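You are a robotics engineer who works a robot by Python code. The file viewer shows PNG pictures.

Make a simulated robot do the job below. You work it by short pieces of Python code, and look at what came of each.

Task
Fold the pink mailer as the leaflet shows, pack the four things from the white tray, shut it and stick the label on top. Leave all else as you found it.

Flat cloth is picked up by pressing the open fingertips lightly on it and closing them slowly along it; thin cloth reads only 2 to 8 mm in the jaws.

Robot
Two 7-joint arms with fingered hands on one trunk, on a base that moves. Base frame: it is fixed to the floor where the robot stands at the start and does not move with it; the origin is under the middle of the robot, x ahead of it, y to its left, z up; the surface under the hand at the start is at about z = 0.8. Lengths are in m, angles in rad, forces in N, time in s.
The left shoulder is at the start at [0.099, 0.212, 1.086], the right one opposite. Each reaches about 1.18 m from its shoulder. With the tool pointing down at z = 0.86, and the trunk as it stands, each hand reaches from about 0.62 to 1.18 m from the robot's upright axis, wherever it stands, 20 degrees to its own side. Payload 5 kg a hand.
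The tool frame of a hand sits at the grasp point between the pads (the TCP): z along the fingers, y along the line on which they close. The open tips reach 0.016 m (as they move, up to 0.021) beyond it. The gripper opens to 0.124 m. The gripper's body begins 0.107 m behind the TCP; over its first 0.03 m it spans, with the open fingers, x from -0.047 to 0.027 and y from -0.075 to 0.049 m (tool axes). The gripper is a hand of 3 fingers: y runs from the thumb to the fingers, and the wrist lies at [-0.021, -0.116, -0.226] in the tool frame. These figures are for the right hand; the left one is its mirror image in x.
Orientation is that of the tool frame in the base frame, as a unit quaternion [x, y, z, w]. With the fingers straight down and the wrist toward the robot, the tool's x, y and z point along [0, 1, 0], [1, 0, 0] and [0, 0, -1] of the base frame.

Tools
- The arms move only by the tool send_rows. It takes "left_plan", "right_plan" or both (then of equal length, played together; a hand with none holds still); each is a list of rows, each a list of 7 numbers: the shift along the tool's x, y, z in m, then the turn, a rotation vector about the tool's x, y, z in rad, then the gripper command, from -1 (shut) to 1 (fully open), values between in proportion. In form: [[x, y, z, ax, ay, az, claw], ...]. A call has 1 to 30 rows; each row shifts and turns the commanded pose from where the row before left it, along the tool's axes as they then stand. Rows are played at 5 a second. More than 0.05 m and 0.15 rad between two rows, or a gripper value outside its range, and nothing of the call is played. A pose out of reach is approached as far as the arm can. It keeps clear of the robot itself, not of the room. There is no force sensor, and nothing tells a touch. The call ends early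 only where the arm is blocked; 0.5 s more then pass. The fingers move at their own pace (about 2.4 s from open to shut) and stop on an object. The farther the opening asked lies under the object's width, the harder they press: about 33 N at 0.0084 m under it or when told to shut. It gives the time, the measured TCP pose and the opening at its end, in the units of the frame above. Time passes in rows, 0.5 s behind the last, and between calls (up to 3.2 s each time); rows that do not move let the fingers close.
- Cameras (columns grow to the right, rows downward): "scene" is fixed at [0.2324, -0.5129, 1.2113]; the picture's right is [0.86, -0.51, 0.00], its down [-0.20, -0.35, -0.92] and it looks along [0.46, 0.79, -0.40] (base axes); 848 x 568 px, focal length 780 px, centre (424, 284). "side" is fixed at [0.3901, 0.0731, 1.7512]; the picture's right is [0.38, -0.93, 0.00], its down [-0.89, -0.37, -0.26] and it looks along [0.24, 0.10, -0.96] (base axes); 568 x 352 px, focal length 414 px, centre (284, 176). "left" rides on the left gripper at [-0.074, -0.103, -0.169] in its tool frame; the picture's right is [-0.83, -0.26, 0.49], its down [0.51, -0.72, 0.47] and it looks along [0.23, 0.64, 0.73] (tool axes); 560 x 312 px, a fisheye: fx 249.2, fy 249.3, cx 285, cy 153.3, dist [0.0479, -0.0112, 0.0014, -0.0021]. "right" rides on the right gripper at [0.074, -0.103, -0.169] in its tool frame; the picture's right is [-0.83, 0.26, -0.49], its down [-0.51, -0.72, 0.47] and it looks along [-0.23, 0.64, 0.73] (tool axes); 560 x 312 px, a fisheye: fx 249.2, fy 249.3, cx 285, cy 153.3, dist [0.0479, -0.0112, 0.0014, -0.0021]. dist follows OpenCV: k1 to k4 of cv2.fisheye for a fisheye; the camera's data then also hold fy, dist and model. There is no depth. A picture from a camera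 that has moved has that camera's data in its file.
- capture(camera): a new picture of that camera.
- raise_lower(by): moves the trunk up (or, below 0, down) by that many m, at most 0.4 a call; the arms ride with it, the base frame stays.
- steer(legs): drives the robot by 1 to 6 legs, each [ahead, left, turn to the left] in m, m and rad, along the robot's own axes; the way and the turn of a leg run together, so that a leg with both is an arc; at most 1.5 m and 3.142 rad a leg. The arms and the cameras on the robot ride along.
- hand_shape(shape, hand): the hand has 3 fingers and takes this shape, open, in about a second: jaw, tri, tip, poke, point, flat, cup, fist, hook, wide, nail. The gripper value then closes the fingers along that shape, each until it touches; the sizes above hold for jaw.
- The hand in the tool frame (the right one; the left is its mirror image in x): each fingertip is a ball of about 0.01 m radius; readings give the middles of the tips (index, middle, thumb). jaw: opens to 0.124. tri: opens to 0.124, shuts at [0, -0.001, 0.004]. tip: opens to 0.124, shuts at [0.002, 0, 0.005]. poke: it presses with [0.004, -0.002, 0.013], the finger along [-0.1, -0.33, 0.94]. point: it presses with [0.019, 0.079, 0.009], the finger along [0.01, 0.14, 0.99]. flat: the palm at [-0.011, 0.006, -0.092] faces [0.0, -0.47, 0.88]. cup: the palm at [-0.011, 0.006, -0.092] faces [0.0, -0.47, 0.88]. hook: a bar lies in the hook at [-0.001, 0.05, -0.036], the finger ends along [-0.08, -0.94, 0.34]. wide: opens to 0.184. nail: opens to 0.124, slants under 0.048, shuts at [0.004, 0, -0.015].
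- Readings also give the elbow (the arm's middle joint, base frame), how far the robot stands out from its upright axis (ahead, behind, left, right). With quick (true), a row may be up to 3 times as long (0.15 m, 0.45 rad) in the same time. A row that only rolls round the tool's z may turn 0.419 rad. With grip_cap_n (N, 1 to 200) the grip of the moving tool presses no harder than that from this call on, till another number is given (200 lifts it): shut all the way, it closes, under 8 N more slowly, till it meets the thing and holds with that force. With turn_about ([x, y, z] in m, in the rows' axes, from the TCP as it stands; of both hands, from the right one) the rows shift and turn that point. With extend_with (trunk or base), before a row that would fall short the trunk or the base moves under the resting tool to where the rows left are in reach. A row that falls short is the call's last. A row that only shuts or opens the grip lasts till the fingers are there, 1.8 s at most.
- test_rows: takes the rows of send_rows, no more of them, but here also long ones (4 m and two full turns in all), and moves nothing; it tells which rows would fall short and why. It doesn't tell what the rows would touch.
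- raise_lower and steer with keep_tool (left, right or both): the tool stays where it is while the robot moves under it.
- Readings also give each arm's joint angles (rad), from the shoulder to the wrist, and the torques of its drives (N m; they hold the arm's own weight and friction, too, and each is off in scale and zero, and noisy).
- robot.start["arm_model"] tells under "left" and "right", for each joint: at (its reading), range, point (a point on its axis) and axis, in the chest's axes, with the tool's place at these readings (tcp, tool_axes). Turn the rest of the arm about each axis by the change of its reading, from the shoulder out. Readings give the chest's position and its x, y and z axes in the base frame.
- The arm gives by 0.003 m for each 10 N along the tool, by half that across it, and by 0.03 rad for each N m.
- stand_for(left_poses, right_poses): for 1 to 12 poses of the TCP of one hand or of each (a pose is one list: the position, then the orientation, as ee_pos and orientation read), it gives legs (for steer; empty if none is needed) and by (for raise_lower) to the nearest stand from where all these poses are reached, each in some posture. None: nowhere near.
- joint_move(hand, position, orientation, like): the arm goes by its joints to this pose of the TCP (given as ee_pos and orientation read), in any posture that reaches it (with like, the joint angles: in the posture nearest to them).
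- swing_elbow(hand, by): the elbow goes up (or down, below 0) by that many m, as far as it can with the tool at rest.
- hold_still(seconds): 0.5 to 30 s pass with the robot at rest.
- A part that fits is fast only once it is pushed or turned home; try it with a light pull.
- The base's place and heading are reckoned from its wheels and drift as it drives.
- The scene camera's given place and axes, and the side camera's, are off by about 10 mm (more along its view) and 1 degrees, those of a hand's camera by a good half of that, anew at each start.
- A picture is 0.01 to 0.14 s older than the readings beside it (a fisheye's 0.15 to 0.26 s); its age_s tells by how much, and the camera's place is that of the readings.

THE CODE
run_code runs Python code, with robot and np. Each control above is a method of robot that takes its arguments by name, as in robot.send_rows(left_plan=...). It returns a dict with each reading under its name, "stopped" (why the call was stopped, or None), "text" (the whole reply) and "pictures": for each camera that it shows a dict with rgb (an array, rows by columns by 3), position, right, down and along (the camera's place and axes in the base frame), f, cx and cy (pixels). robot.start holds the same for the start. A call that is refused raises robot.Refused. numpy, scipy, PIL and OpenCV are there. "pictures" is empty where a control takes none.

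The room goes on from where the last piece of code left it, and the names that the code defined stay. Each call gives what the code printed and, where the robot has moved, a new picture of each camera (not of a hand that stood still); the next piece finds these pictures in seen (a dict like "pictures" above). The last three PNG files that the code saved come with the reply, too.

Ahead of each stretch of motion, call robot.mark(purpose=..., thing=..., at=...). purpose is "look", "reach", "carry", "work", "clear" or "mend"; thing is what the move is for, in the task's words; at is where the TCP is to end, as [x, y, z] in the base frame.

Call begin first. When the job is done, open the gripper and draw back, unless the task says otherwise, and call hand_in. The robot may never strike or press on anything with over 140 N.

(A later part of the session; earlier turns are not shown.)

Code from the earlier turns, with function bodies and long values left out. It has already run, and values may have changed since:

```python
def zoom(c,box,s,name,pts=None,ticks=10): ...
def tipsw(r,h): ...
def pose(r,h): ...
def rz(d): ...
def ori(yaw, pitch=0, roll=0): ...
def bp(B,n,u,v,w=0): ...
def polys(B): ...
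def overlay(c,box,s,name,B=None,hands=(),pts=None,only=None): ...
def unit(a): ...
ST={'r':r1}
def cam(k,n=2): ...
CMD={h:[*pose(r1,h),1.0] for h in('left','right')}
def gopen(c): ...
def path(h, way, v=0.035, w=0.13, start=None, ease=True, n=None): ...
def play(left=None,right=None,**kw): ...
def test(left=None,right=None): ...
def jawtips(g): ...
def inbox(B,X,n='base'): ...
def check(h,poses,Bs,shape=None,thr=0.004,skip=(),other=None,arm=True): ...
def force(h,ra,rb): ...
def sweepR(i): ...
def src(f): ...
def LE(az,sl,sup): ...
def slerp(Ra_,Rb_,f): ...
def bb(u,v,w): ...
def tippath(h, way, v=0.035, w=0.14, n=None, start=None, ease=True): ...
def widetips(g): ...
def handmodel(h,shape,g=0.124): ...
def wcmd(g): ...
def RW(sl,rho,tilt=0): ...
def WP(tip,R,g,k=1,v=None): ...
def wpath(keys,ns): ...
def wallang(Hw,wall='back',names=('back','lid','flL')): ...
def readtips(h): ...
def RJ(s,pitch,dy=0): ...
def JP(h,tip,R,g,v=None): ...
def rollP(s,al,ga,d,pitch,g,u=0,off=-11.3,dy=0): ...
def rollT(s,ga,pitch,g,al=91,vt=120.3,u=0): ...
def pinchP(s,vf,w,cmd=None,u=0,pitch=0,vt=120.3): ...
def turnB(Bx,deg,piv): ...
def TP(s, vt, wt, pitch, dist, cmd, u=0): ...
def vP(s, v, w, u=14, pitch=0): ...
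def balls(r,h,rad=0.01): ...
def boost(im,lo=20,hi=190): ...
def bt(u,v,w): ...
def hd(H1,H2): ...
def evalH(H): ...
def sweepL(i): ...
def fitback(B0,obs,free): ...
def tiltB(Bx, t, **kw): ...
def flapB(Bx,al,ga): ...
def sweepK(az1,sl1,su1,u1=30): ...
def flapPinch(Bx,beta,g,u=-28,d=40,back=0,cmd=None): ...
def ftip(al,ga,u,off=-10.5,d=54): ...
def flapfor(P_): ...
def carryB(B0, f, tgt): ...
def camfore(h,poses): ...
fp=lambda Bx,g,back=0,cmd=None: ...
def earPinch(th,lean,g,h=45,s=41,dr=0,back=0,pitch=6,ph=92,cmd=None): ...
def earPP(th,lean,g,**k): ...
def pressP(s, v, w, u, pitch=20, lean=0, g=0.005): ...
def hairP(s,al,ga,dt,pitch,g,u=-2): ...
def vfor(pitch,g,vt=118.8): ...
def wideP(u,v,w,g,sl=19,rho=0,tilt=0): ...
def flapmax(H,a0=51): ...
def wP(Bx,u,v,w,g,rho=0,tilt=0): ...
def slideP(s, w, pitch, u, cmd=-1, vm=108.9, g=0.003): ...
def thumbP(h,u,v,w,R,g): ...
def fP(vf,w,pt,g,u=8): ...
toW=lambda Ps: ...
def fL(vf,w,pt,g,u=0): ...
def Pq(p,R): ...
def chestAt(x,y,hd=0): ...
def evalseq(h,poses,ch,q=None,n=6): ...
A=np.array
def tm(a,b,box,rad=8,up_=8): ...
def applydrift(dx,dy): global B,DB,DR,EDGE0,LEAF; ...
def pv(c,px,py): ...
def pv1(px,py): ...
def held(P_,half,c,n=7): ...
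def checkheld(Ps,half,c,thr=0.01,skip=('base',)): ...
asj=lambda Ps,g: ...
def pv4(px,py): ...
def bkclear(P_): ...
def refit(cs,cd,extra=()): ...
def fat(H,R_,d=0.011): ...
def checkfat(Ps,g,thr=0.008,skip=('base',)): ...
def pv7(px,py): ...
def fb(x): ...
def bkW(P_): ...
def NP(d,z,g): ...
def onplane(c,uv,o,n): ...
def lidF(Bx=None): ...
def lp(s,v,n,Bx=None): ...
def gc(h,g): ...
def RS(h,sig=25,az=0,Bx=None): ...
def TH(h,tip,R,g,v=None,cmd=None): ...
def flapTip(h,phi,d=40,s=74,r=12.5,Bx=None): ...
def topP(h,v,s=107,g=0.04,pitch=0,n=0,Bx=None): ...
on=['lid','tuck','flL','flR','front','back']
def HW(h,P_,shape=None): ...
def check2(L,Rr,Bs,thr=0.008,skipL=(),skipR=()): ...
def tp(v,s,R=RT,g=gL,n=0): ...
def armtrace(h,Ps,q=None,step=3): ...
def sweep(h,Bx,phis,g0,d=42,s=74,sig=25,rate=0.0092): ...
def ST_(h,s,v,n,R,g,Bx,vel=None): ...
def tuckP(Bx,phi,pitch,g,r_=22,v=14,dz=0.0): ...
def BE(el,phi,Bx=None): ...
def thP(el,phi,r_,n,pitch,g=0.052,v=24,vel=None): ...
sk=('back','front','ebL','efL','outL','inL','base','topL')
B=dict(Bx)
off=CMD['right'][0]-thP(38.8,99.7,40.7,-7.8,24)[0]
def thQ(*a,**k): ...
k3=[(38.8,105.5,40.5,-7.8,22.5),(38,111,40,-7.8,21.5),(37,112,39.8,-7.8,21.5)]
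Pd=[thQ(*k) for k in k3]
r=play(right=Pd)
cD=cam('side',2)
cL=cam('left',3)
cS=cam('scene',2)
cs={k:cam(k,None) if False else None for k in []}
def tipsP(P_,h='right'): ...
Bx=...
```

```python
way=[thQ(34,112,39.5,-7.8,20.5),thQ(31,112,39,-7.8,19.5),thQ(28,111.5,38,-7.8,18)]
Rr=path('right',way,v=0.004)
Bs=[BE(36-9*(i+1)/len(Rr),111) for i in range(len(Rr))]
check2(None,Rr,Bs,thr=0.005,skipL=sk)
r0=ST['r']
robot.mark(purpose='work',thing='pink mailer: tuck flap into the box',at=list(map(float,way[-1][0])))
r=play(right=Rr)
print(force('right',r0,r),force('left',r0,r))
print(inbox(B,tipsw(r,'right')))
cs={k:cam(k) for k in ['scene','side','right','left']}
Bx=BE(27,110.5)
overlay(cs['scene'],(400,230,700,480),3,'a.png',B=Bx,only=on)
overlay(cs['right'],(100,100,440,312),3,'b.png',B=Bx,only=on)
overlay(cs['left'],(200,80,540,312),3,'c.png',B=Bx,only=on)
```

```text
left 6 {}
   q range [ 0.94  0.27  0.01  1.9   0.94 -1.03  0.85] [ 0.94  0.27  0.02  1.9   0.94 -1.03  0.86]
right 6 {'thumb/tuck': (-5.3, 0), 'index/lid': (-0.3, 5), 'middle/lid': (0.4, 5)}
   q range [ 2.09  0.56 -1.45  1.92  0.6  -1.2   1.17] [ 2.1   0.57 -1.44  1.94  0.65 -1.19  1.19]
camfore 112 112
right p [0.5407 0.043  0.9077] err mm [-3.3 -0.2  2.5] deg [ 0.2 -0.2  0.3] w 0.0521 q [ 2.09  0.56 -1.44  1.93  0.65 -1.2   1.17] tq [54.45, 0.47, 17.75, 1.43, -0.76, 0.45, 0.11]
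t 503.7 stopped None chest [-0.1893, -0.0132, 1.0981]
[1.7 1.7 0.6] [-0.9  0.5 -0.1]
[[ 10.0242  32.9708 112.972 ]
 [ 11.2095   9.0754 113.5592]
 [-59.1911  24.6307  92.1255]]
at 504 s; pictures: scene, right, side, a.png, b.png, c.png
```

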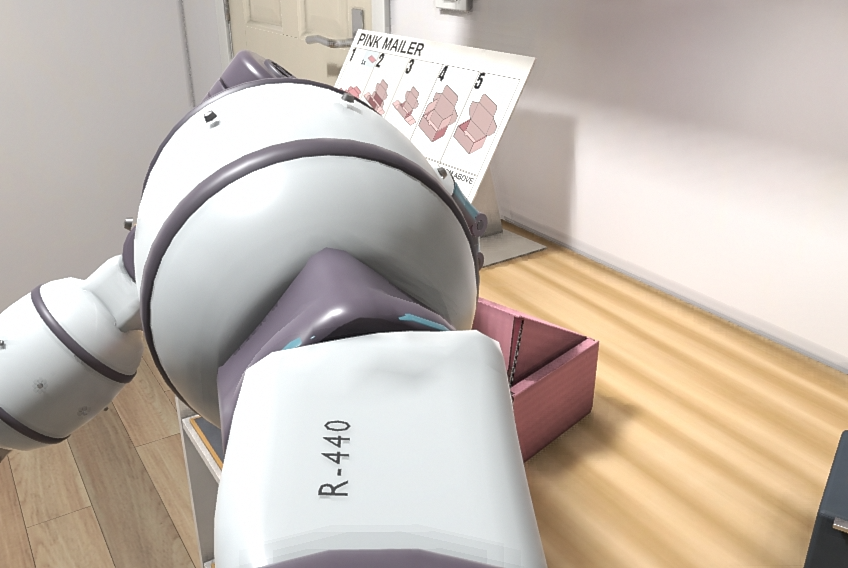

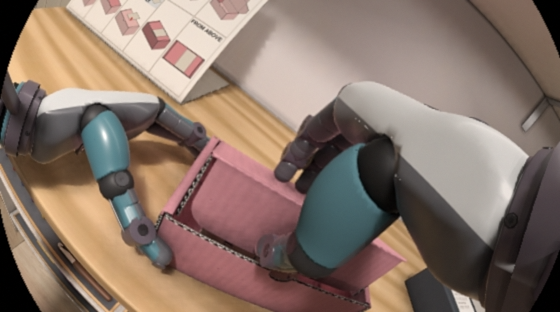

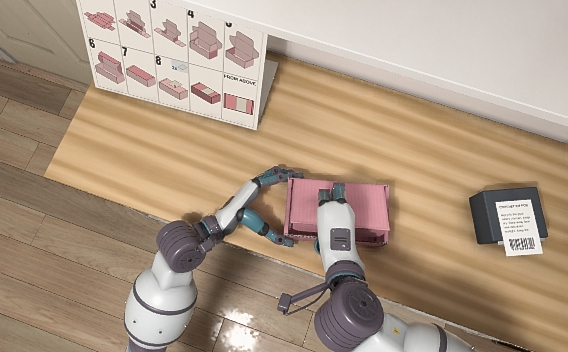

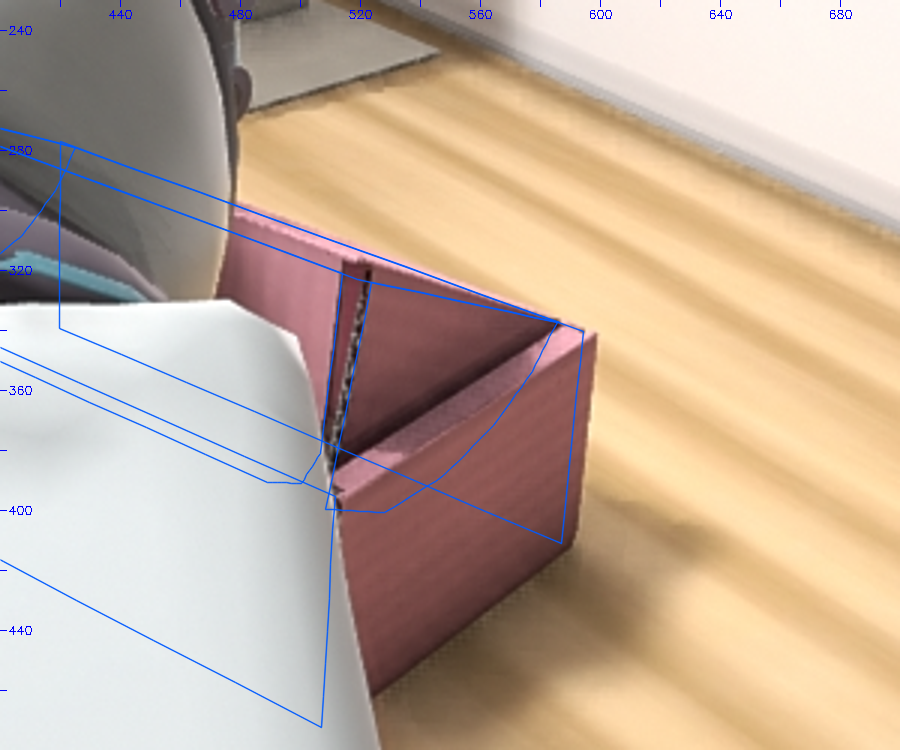

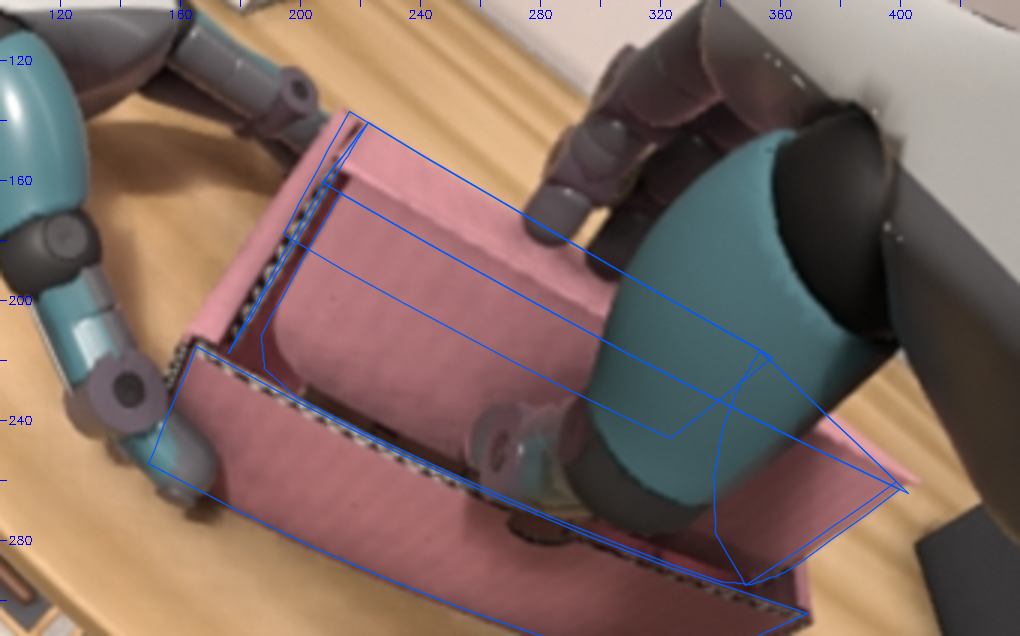

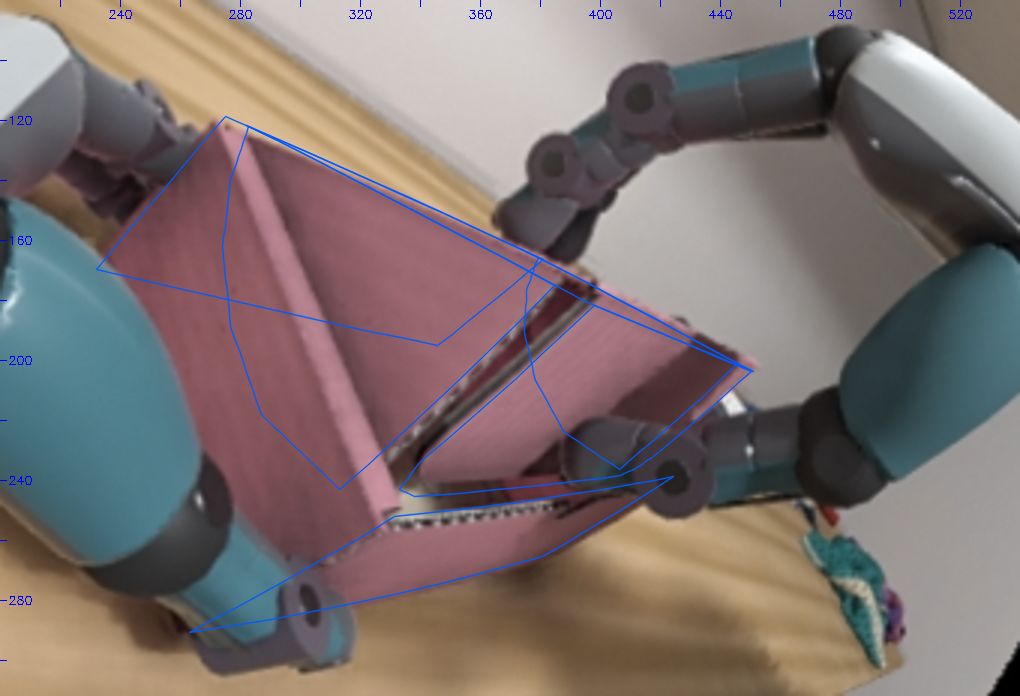

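```python
print(np.round(inbox(BE(27,110),polys(BE(27,110))['tuck'],'tuck'),1))
for el,ph in [(29.5,110),(29.5,113)]:
    Bx=BE(el,ph); print(inbox(B,bp(Bx,'tuck',320,0,0)))
Bx=BE(29.7,112)
overlay(cs['scene'],(460,280,620,440),5,'a.png',B=Bx,only=on)
overlay(cs['right'],(150,120,420,312),4,'b.png',B=Bx,only=on)
overlay(cs['left'],(300,140,470,280),6,'c.png',B=Bx,only=on)
```

```text
[[253.5 -92.   -0. ]
 [305.  -92.    0. ]
 [316.  -87.    0. ]
 [320.  -76.   -0. ]
 [320.   76.    0. ]
 [316.   87.    0. ]
 [305.   92.   -0. ]
 [253.5  92.   -0. ]]
[-52.1422   0.      66.306 ]
[-48.6945  -0.      65.8215]
at 504 s; pictures: a.png, b.png, c.png
```

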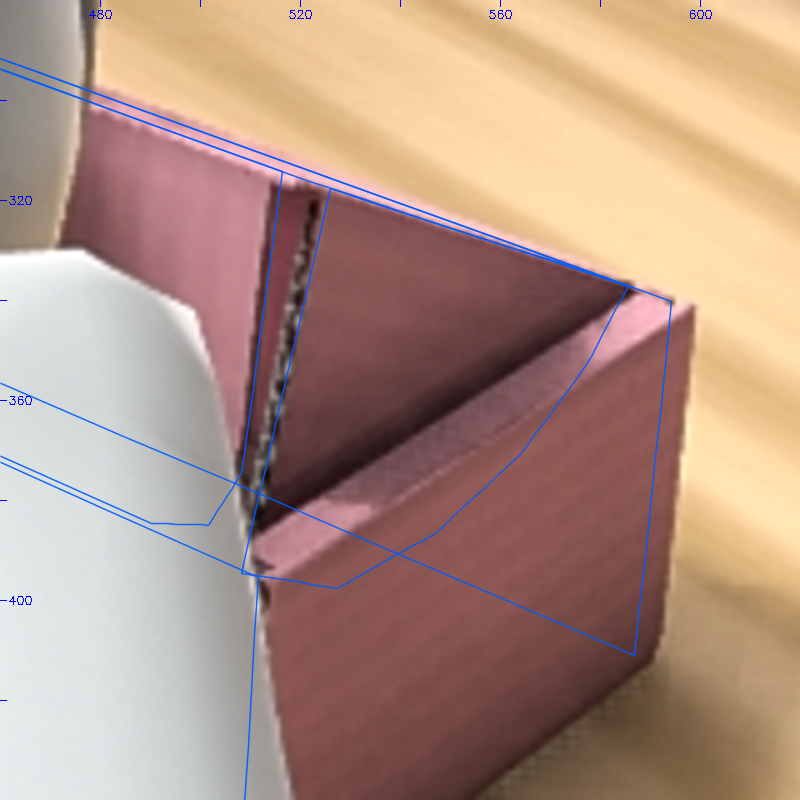

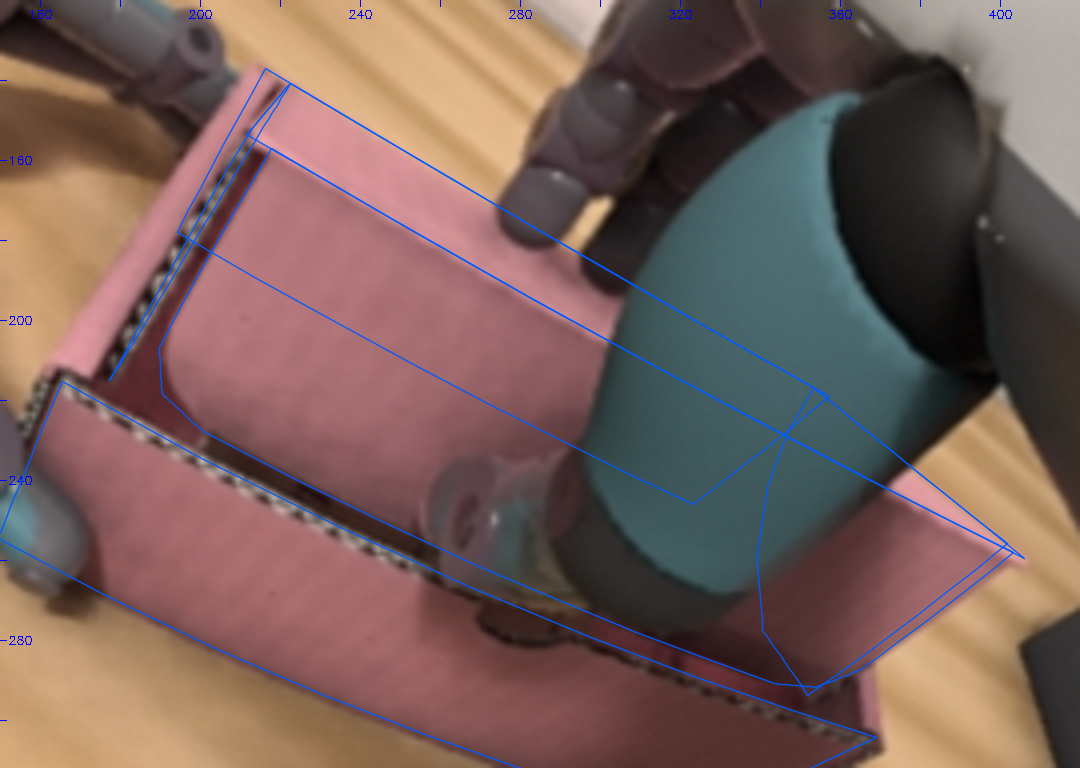

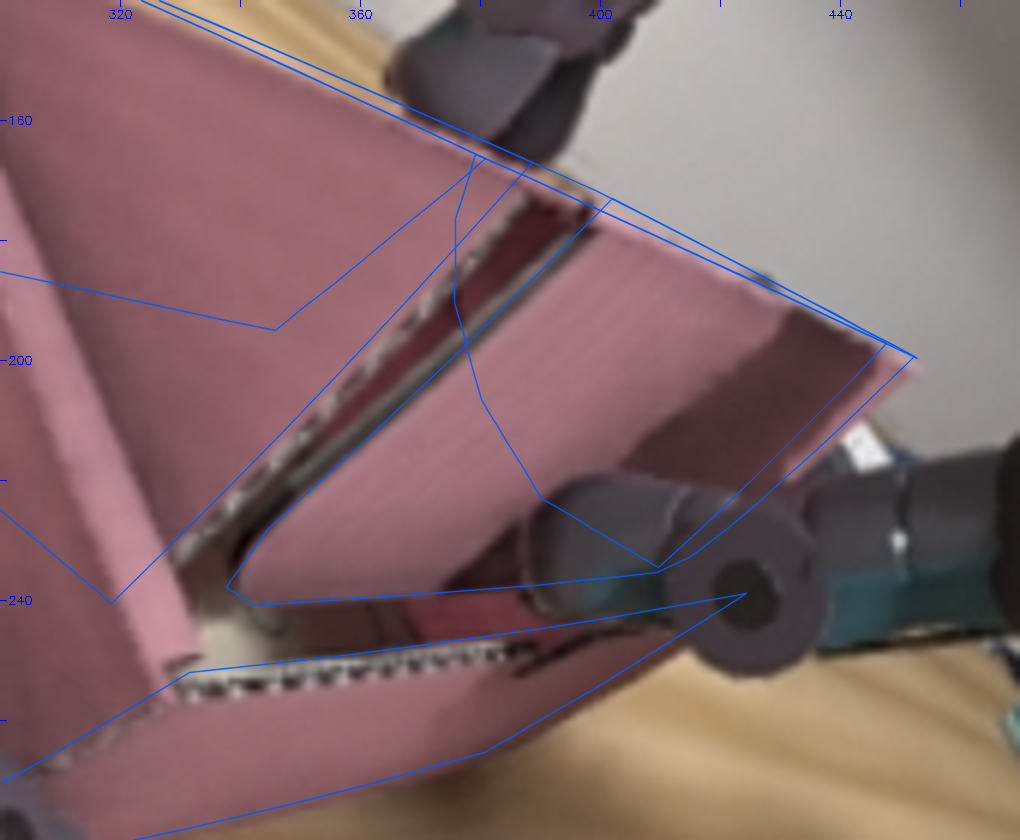

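```python
from scipy.optimize import brentq
r=ST['r']; T=tipsw(r,'right')
for el in(28.5,29,29.5): print(el,np.round(inbox(BE(el,112),T[:2],'lid')-[134.7,0,0],1).tolist())
def freeB(el):
    ph=brentq(lambda p: inbox(B,bp(BE(el,p),'tuck',320,0,0))[0]+57.3,60,130); return BE(el,ph)
def fP(el,s,pitch,n=-11,v=20,g=0.052):
    P_=JP('right',lp(s,v,n,BE(el,90)),ori(B['yaw'],pitch),g); return (P_[0]+off2,)+P_[1:]
off2=CMD['right'][0]-pose(r,'right')[0]; print(off2)
keys=[(29,62,18),(25,64,12),(20,70,6),(13,77,2),(6,80,0),(1,80,0)]
for k in keys:
    P_=fP(*k); Bx=freeB(k[0]); Pm=(P_[0]-off2,)+P_[1:]
    print(k,np.round(Bx['tuck'],1),'thumb',np.round(inbox(B,tipsP(Pm)[2]),1),'edge',np.round(inbox(B,bp(Bx,'tuck',320,0,0)),1),np.round((P_[0]-CMD['right'][0])*1000,1))
    check('right',[Pm],Bx,thr=0.008)
```

```text
28.5 [[64.8, 33.0, -9.9], [64.0, 9.1, -11.0]]
29 [[64.8, 33.0, -9.3], [64.1, 9.1, -10.4]]
29.5 [[64.9, 33.0, -8.7], [64.2, 9.1, -9.8]]
[ 0.0033  0.0002 -0.0025]
(29, 62, 18) 105.4 thumb [-55.6  24.   91.1] edge [-57.3   0.   66.4] [ 2.2  0.8 -0.2]
right 1 {'index/lid': (-0.8, 0), 'middle/lid': (-0.2, 0), 'thumb/front': (7.0, 0), 'thumb/tuck': (-7.3, 0)}
   q range [ 2.09  0.56 -1.44  1.92  0.65 -1.21  1.17] [ 2.09  0.56 -1.44  1.92  0.65 -1.21  1.17]
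(25, 64, 12) 104.7 thumb [-62.   24.   95.7] edge [-57.3  -0.   58.2] [-2.5 -0.7  0.9]
right 1 {'index/lid': (-0.8, 0), 'middle/lid': (-0.2, 0), 'thumb/tuck': (-0.2, 0)}
   q range [ 2.12  0.54 -1.43  1.88  0.79 -1.25  1.11] [ 2.12  0.54 -1.43  1.88  0.79 -1.25  1.11]
(20, 70, 6) 103.2 thumb [-71.8  24.  100.5] edge [-57.3  -0.   48. ] [-10.8  -3.3   1.9]
right 1 {'index/lid': (-0.7, 0), 'middle/lid': (-0.3, 0)}
   q range [ 2.14  0.52 -1.42  1.84  0.91 -1.3   1.05] [ 2.14  0.52 -1.42  1.84  0.91 -1.3   1.05]
(13, 77, 2) 99.7 thumb [-82.7  24.   99.3] edge [-57.3  -0.   33.7] [-20.7  -6.4  -1.8]
right 1 {'index/lid': (-0.7, 0), 'middle/lid': (-0.3, 0)}
   q range [ 2.14  0.52 -1.41  1.83  0.98 -1.34  1.02] [ 2.14  0.52 -1.41  1.83  0.98 -1.34  1.02]
(6, 80, 0) 94.8 thumb [-88.6  24.   93.1] edge [-57.3   0.   19.3] [-26.2  -8.2  -9.3]
right 1 {'index/lid': (-0.6, 0), 'middle/lid': (-0.4, 0)}
   q range [ 2.14  0.51 -1.41  1.82  1.01 -1.35  1.01] [ 2.14  0.51 -1.41  1.82  1.01 -1.35  1.01]
(1, 80, 0) 90.4 thumb [-90.   24.   86.2] edge [-57.3   0.    9. ] [-27.5  -8.6 -16.2]
right 1 {'index/lid': (-0.6, 0), 'middle/lid': (-0.4, 0)}
   q range [ 2.13  0.52 -1.42  1.83  1.   -1.34  1.02] [ 2.13  0.52 -1.42  1.83  1.   -1.34  1.02]
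at 504 s; pictures: none, as the robot has not moved
```

```python
keys=[(27,64,15.5),(24.5,65,12),(20,70,7),(12,77,3)]
way=[fP(*k) for k in keys]
Rr=path('right',way,v=0.006,w=0.05)
print(len(Rr)); print(robot.start['arm_model']['right']['joints'][5] if 'joints' in robot.start['arm_model']['right'] else '')
test(right=Rr)
r0=ST['r']
robot.mark(purpose='work',thing='pink mailer: shut the lid',at=list(map(float,way[-1][0])))
r=play(right=Rr)
print(force('right',r0,r),force('left',r0,r))
print(inbox(B,tipsw(r,'right')))
cs={k:cam(k) for k in ['scene','side','right','left']}
Bx=freeB(13)
overlay(cs['scene'],(400,230,700,480),3,'a.png',B=Bx,only=on)
overlay(cs['right'],(100,80,440,312),3,'b.png',B=Bx,only=on)
overlay(cs['left'],(200,80,540,312),3,'c.png',B=Bx,only=on)
```

```text
7

every row is in reach
right fingertips at the last pose, as now bent (base frame): [[0.553, 0.055, 0.898], [0.561, 0.033, 0.898], [0.487, 0.026, 0.897]]
right p [0.5224 0.0364 0.9022] err mm [-0.4 -0.2  0.7] deg [ 0.  -0.1  0.2] w 0.0495 q [ 2.14  0.52 -1.43  1.84  0.96 -1.31  1.04] tq [58.41, 0.43, 18.44, 1.73, -0.08, 0.43, -0.05]
t 505.6 stopped None chest [-0.1887, -0.0132, 1.1006]
[ 4.7  1.4 -3.5] [-0.2 -2.3 -0. ]
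[[ -9.8204  30.6658  98.3282]
 [ -7.4815   7.0754  97.6476]
 [-78.0802  22.9805  96.3116]]
at 506 s; pictures: scene, right, side, a.png, b.png, c.png
```

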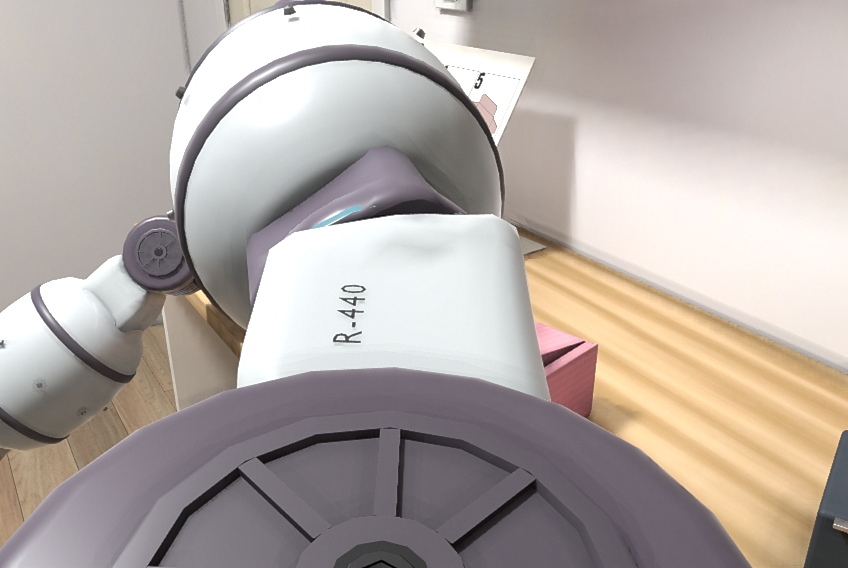

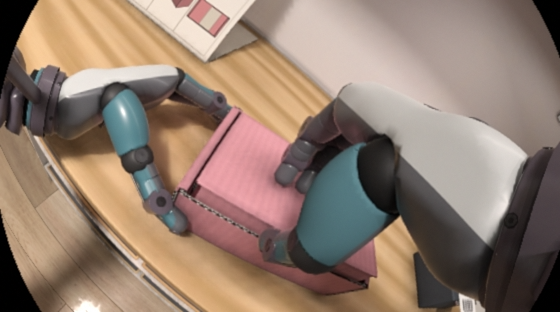

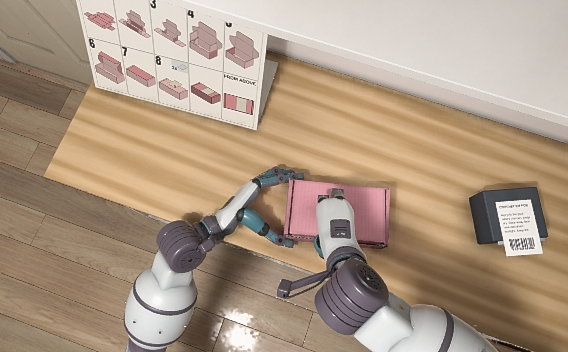

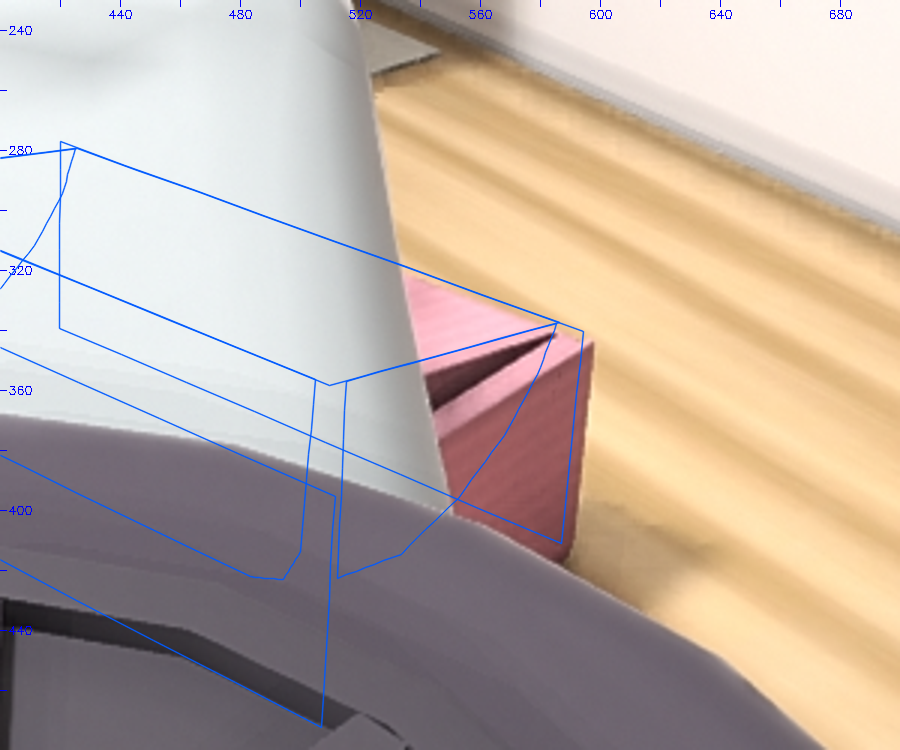

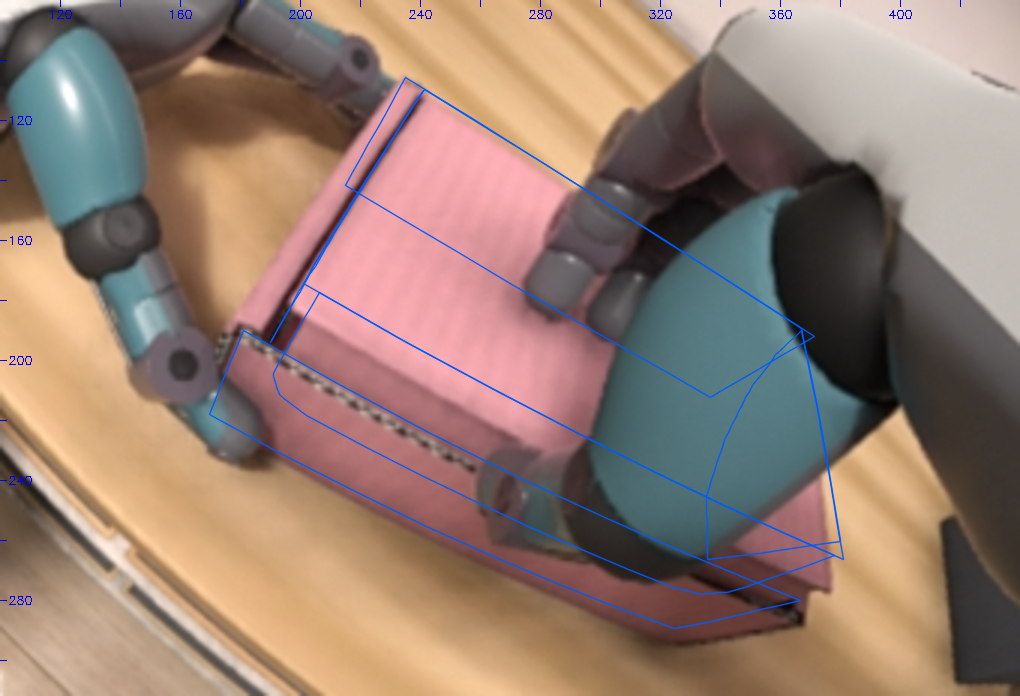

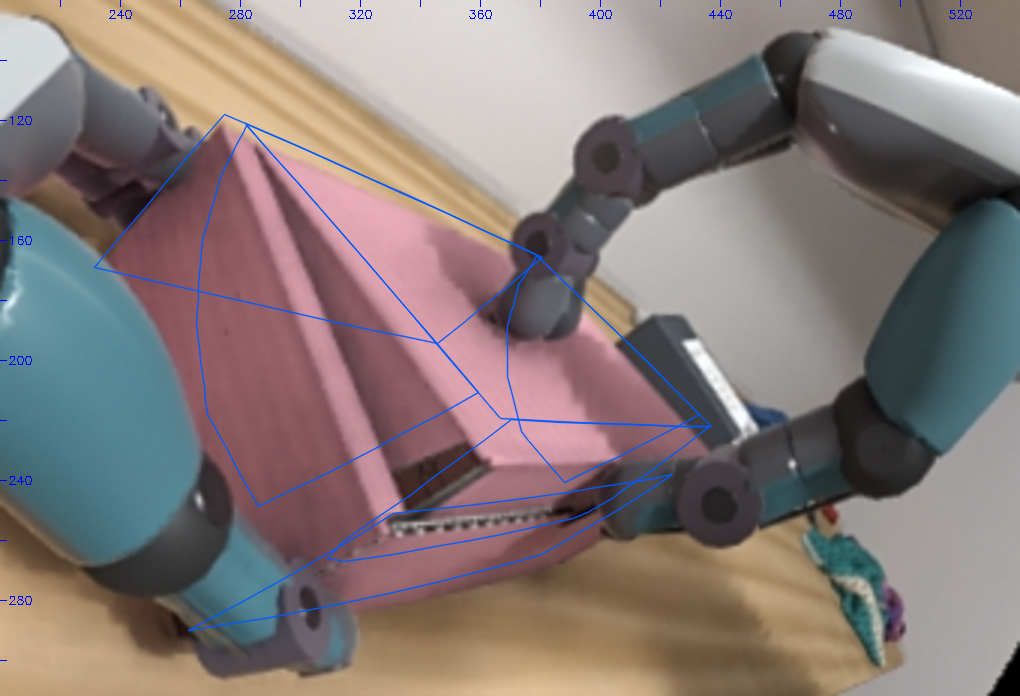

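```python
p,R,g=CMD['right'][:3]
Tn=inbox(B,tipsw(ST['r'],'right')[:2].mean(0)); print(Tn)
ub=unit(bb(100,0,0)-bb(0,0,0))
way=[(p-ub*0.0015+np.array([0,0,-0.008]),R,g),(p-ub*0.0025+np.array([0,0,-0.016]),R,g)]
Rr=path('right',way,v=0.005)
r0=ST['r']
robot.mark(purpose='work',thing='pink mailer: press the lid home',at=list(map(float,way[-1][0])))
r=play(right=Rr)
print(force('right',r0,r),force('left',r0,r))
print(inbox(B,tipsw(r,'right')))
cs={k:cam(k) for k in ['scene','side','right','left']}
zoom(cs['side'],(260,160,420,270),6,'a.png')
zoom(cs['right'],(100,80,440,312),3,'b.png')
zoom(cs['left'],(200,80,540,312),3,'c.png');
```

```text
[-8.6509 18.8706 97.9879]
right p [0.5196 0.0365 0.8868] err mm [-0.8  0.7  1.3] deg [ 0.1 -0.   0.1] w 0.0518 q [ 2.13  0.52 -1.45  1.84  0.94 -1.3   1.05] tq [57.24, 0.34, 18.33, 1.58, -0.29, 0.38, -0.21]
t 507.2 stopped None chest [-0.1887, -0.0142, 1.1013]
[-1.2 -0.1  0.9] [-0.2 -0.4  0.1]
[[-10.5732  32.6193  83.5029]
 [-11.8592   9.2169  83.7922]
 [-83.1425  24.3228  79.321 ]]
at 507 s; pictures: scene, right, side, a.png, b.png, c.png
```

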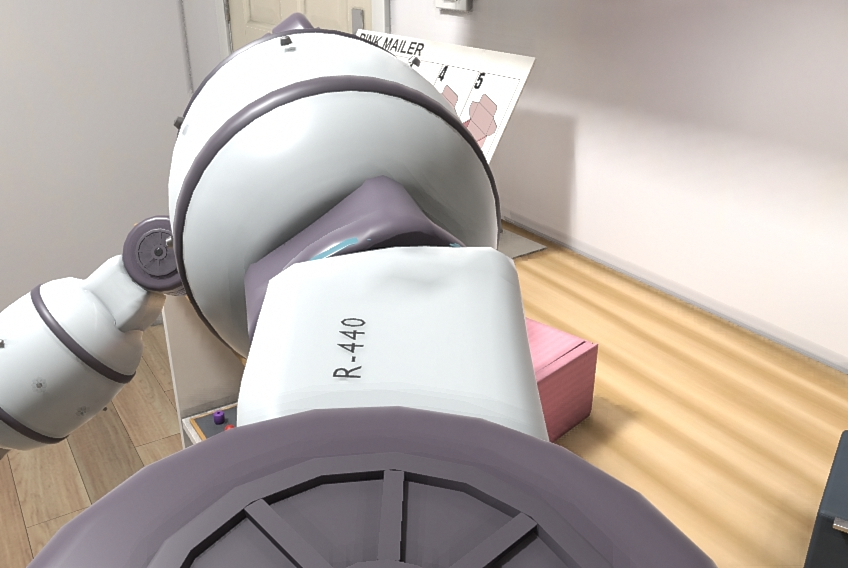

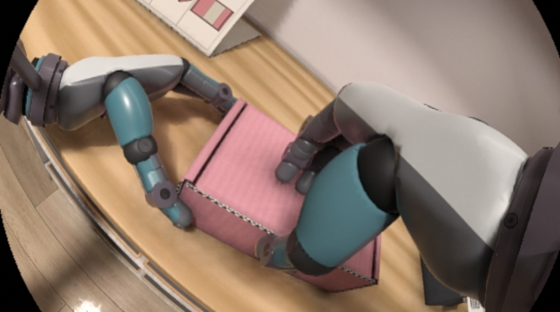

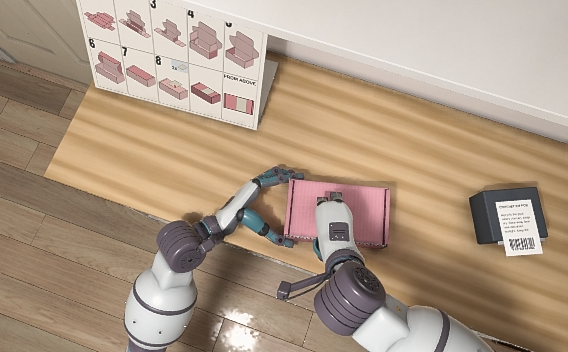

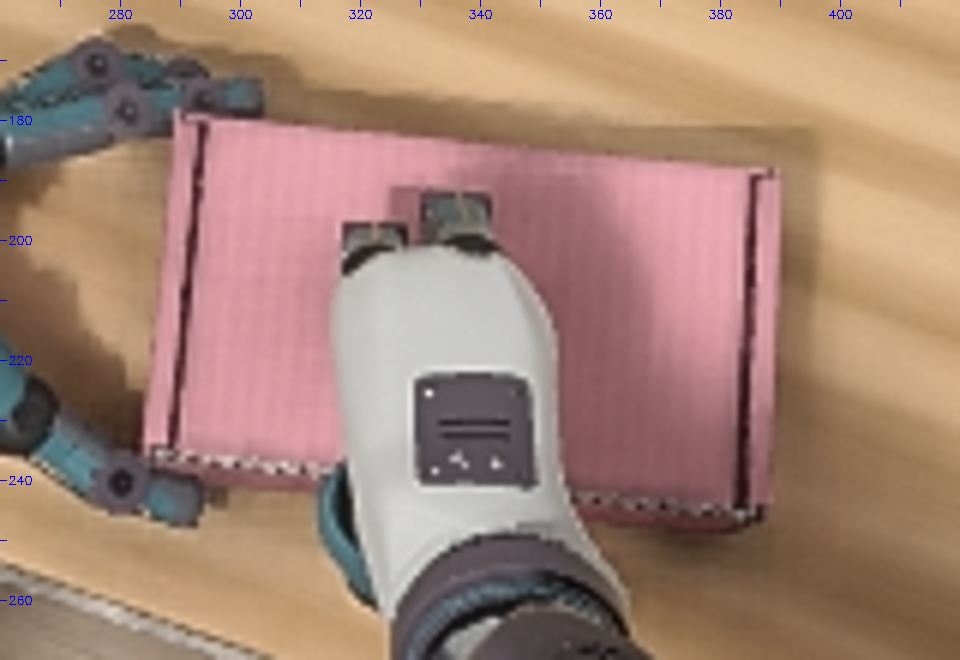

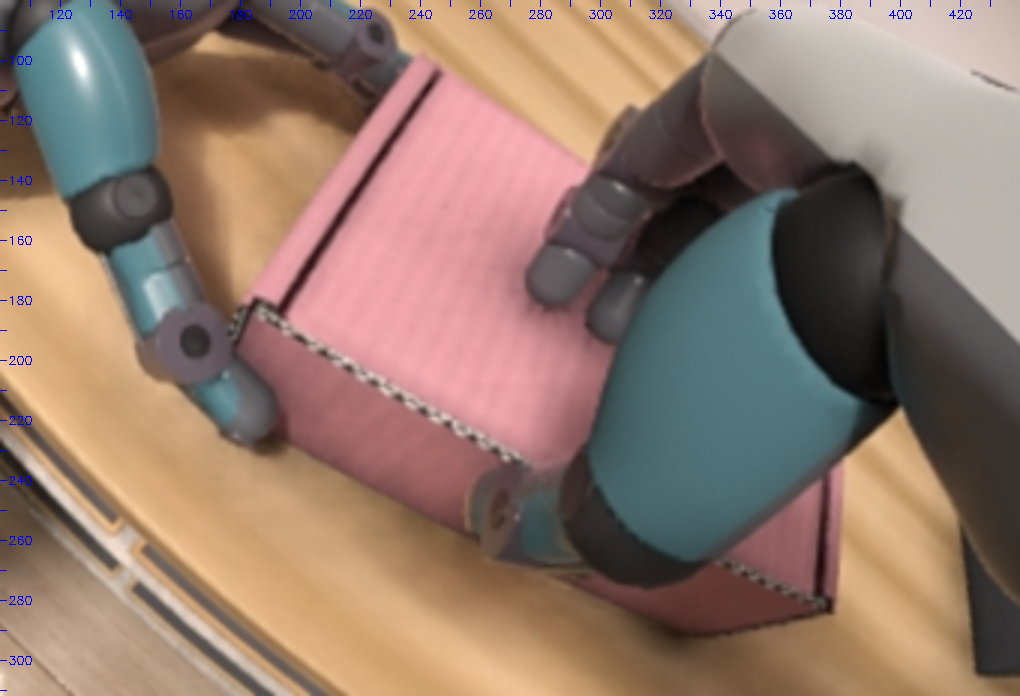

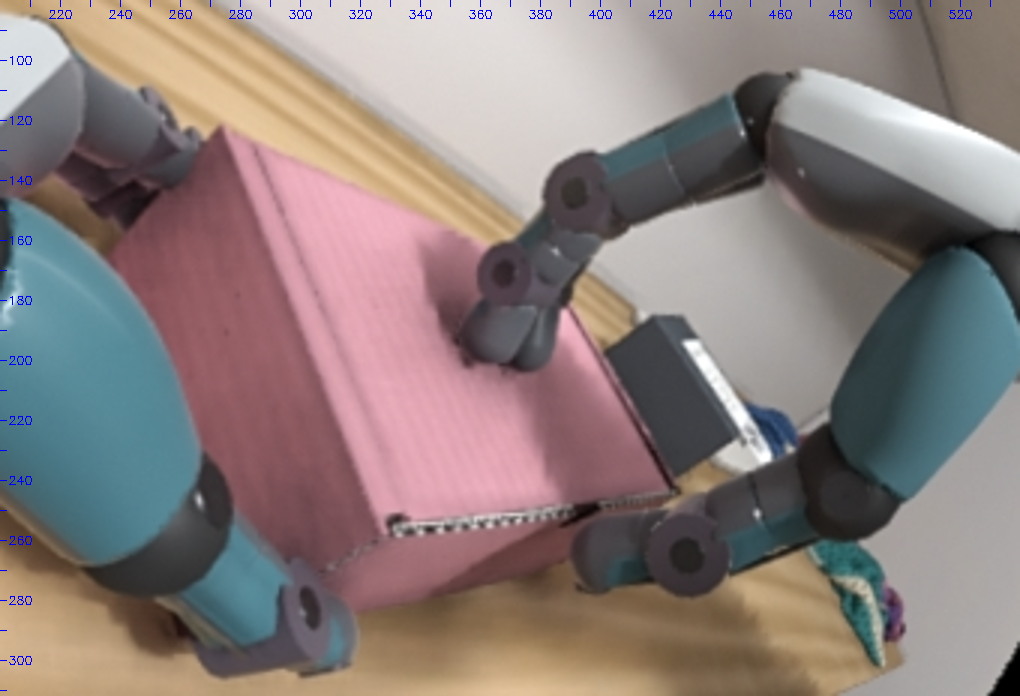

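```python
p,R,g=CMD['right'][:3]
r0=ST['r']
robot.mark(purpose='work',thing='pink mailer: press the lid home',at=list(map(float,p+[0,0,-0.004])))
r=play(right=[(p+np.array([0,0,-0.002]),R,g),(p+np.array([0,0,-0.004]),R,g)])
print(force('right',r0,r), inbox(B,tipsw(r,'right')))
way=[(p+np.array([0,0,0.02])-ub*0.002,ori(B['yaw'],5),g),(p+np.array([0,-0.01,0.05])-ub*0.008,ori(B['yaw'],12),g)]
robot.mark(purpose='clear',thing='pink mailer',at=list(map(float,way[-1][0])))
r=play(right=path('right',way,v=0.018))
cs={k:cam(k) for k in ['scene','side','right','left']}
zoom(cs['side'],(450,170,568,280),8,'a.png')
zoom(cs['right'],(100,80,440,312),3,'b.png')
zoom(cs['left'],(200,80,540,312),3,'c.png');
```

```text
right p [0.5198 0.0361 0.8866] err mm [-0.6  0.3  5.1] deg [ 0.4 -0.6  0.1] w 0.0508 q [ 2.12  0.53 -1.44  1.85  0.93 -1.29  1.06] tq [48.27, 0.95, 13.35, 2.03, 0.35, 0.05, -0.11]
t 508.1 stopped None chest [-0.1901, -0.0132, 1.1009]
[-3.1 -2.6 10.2] [[-11.1442  32.5812  83.1889]
 [-11.3466   8.1793  83.7062]
 [-82.9931  23.8878  78.6993]]
right p [0.512  0.0233 0.9343] err mm [-0.8 -0.1 -1.2] deg [0.3 0.  0.1] w 0.0507 q [ 2.15  0.6  -1.42  1.96  0.83 -1.28  1.12] tq [59.07, -0.37, 21.05, 0.71, -0.82, 0.61, 0.05]
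t 509.5 stopped None chest [-0.1887, -0.0134, 1.0996]
at 509 s; pictures: scene, right, side, a.png, b.png, c.png
```

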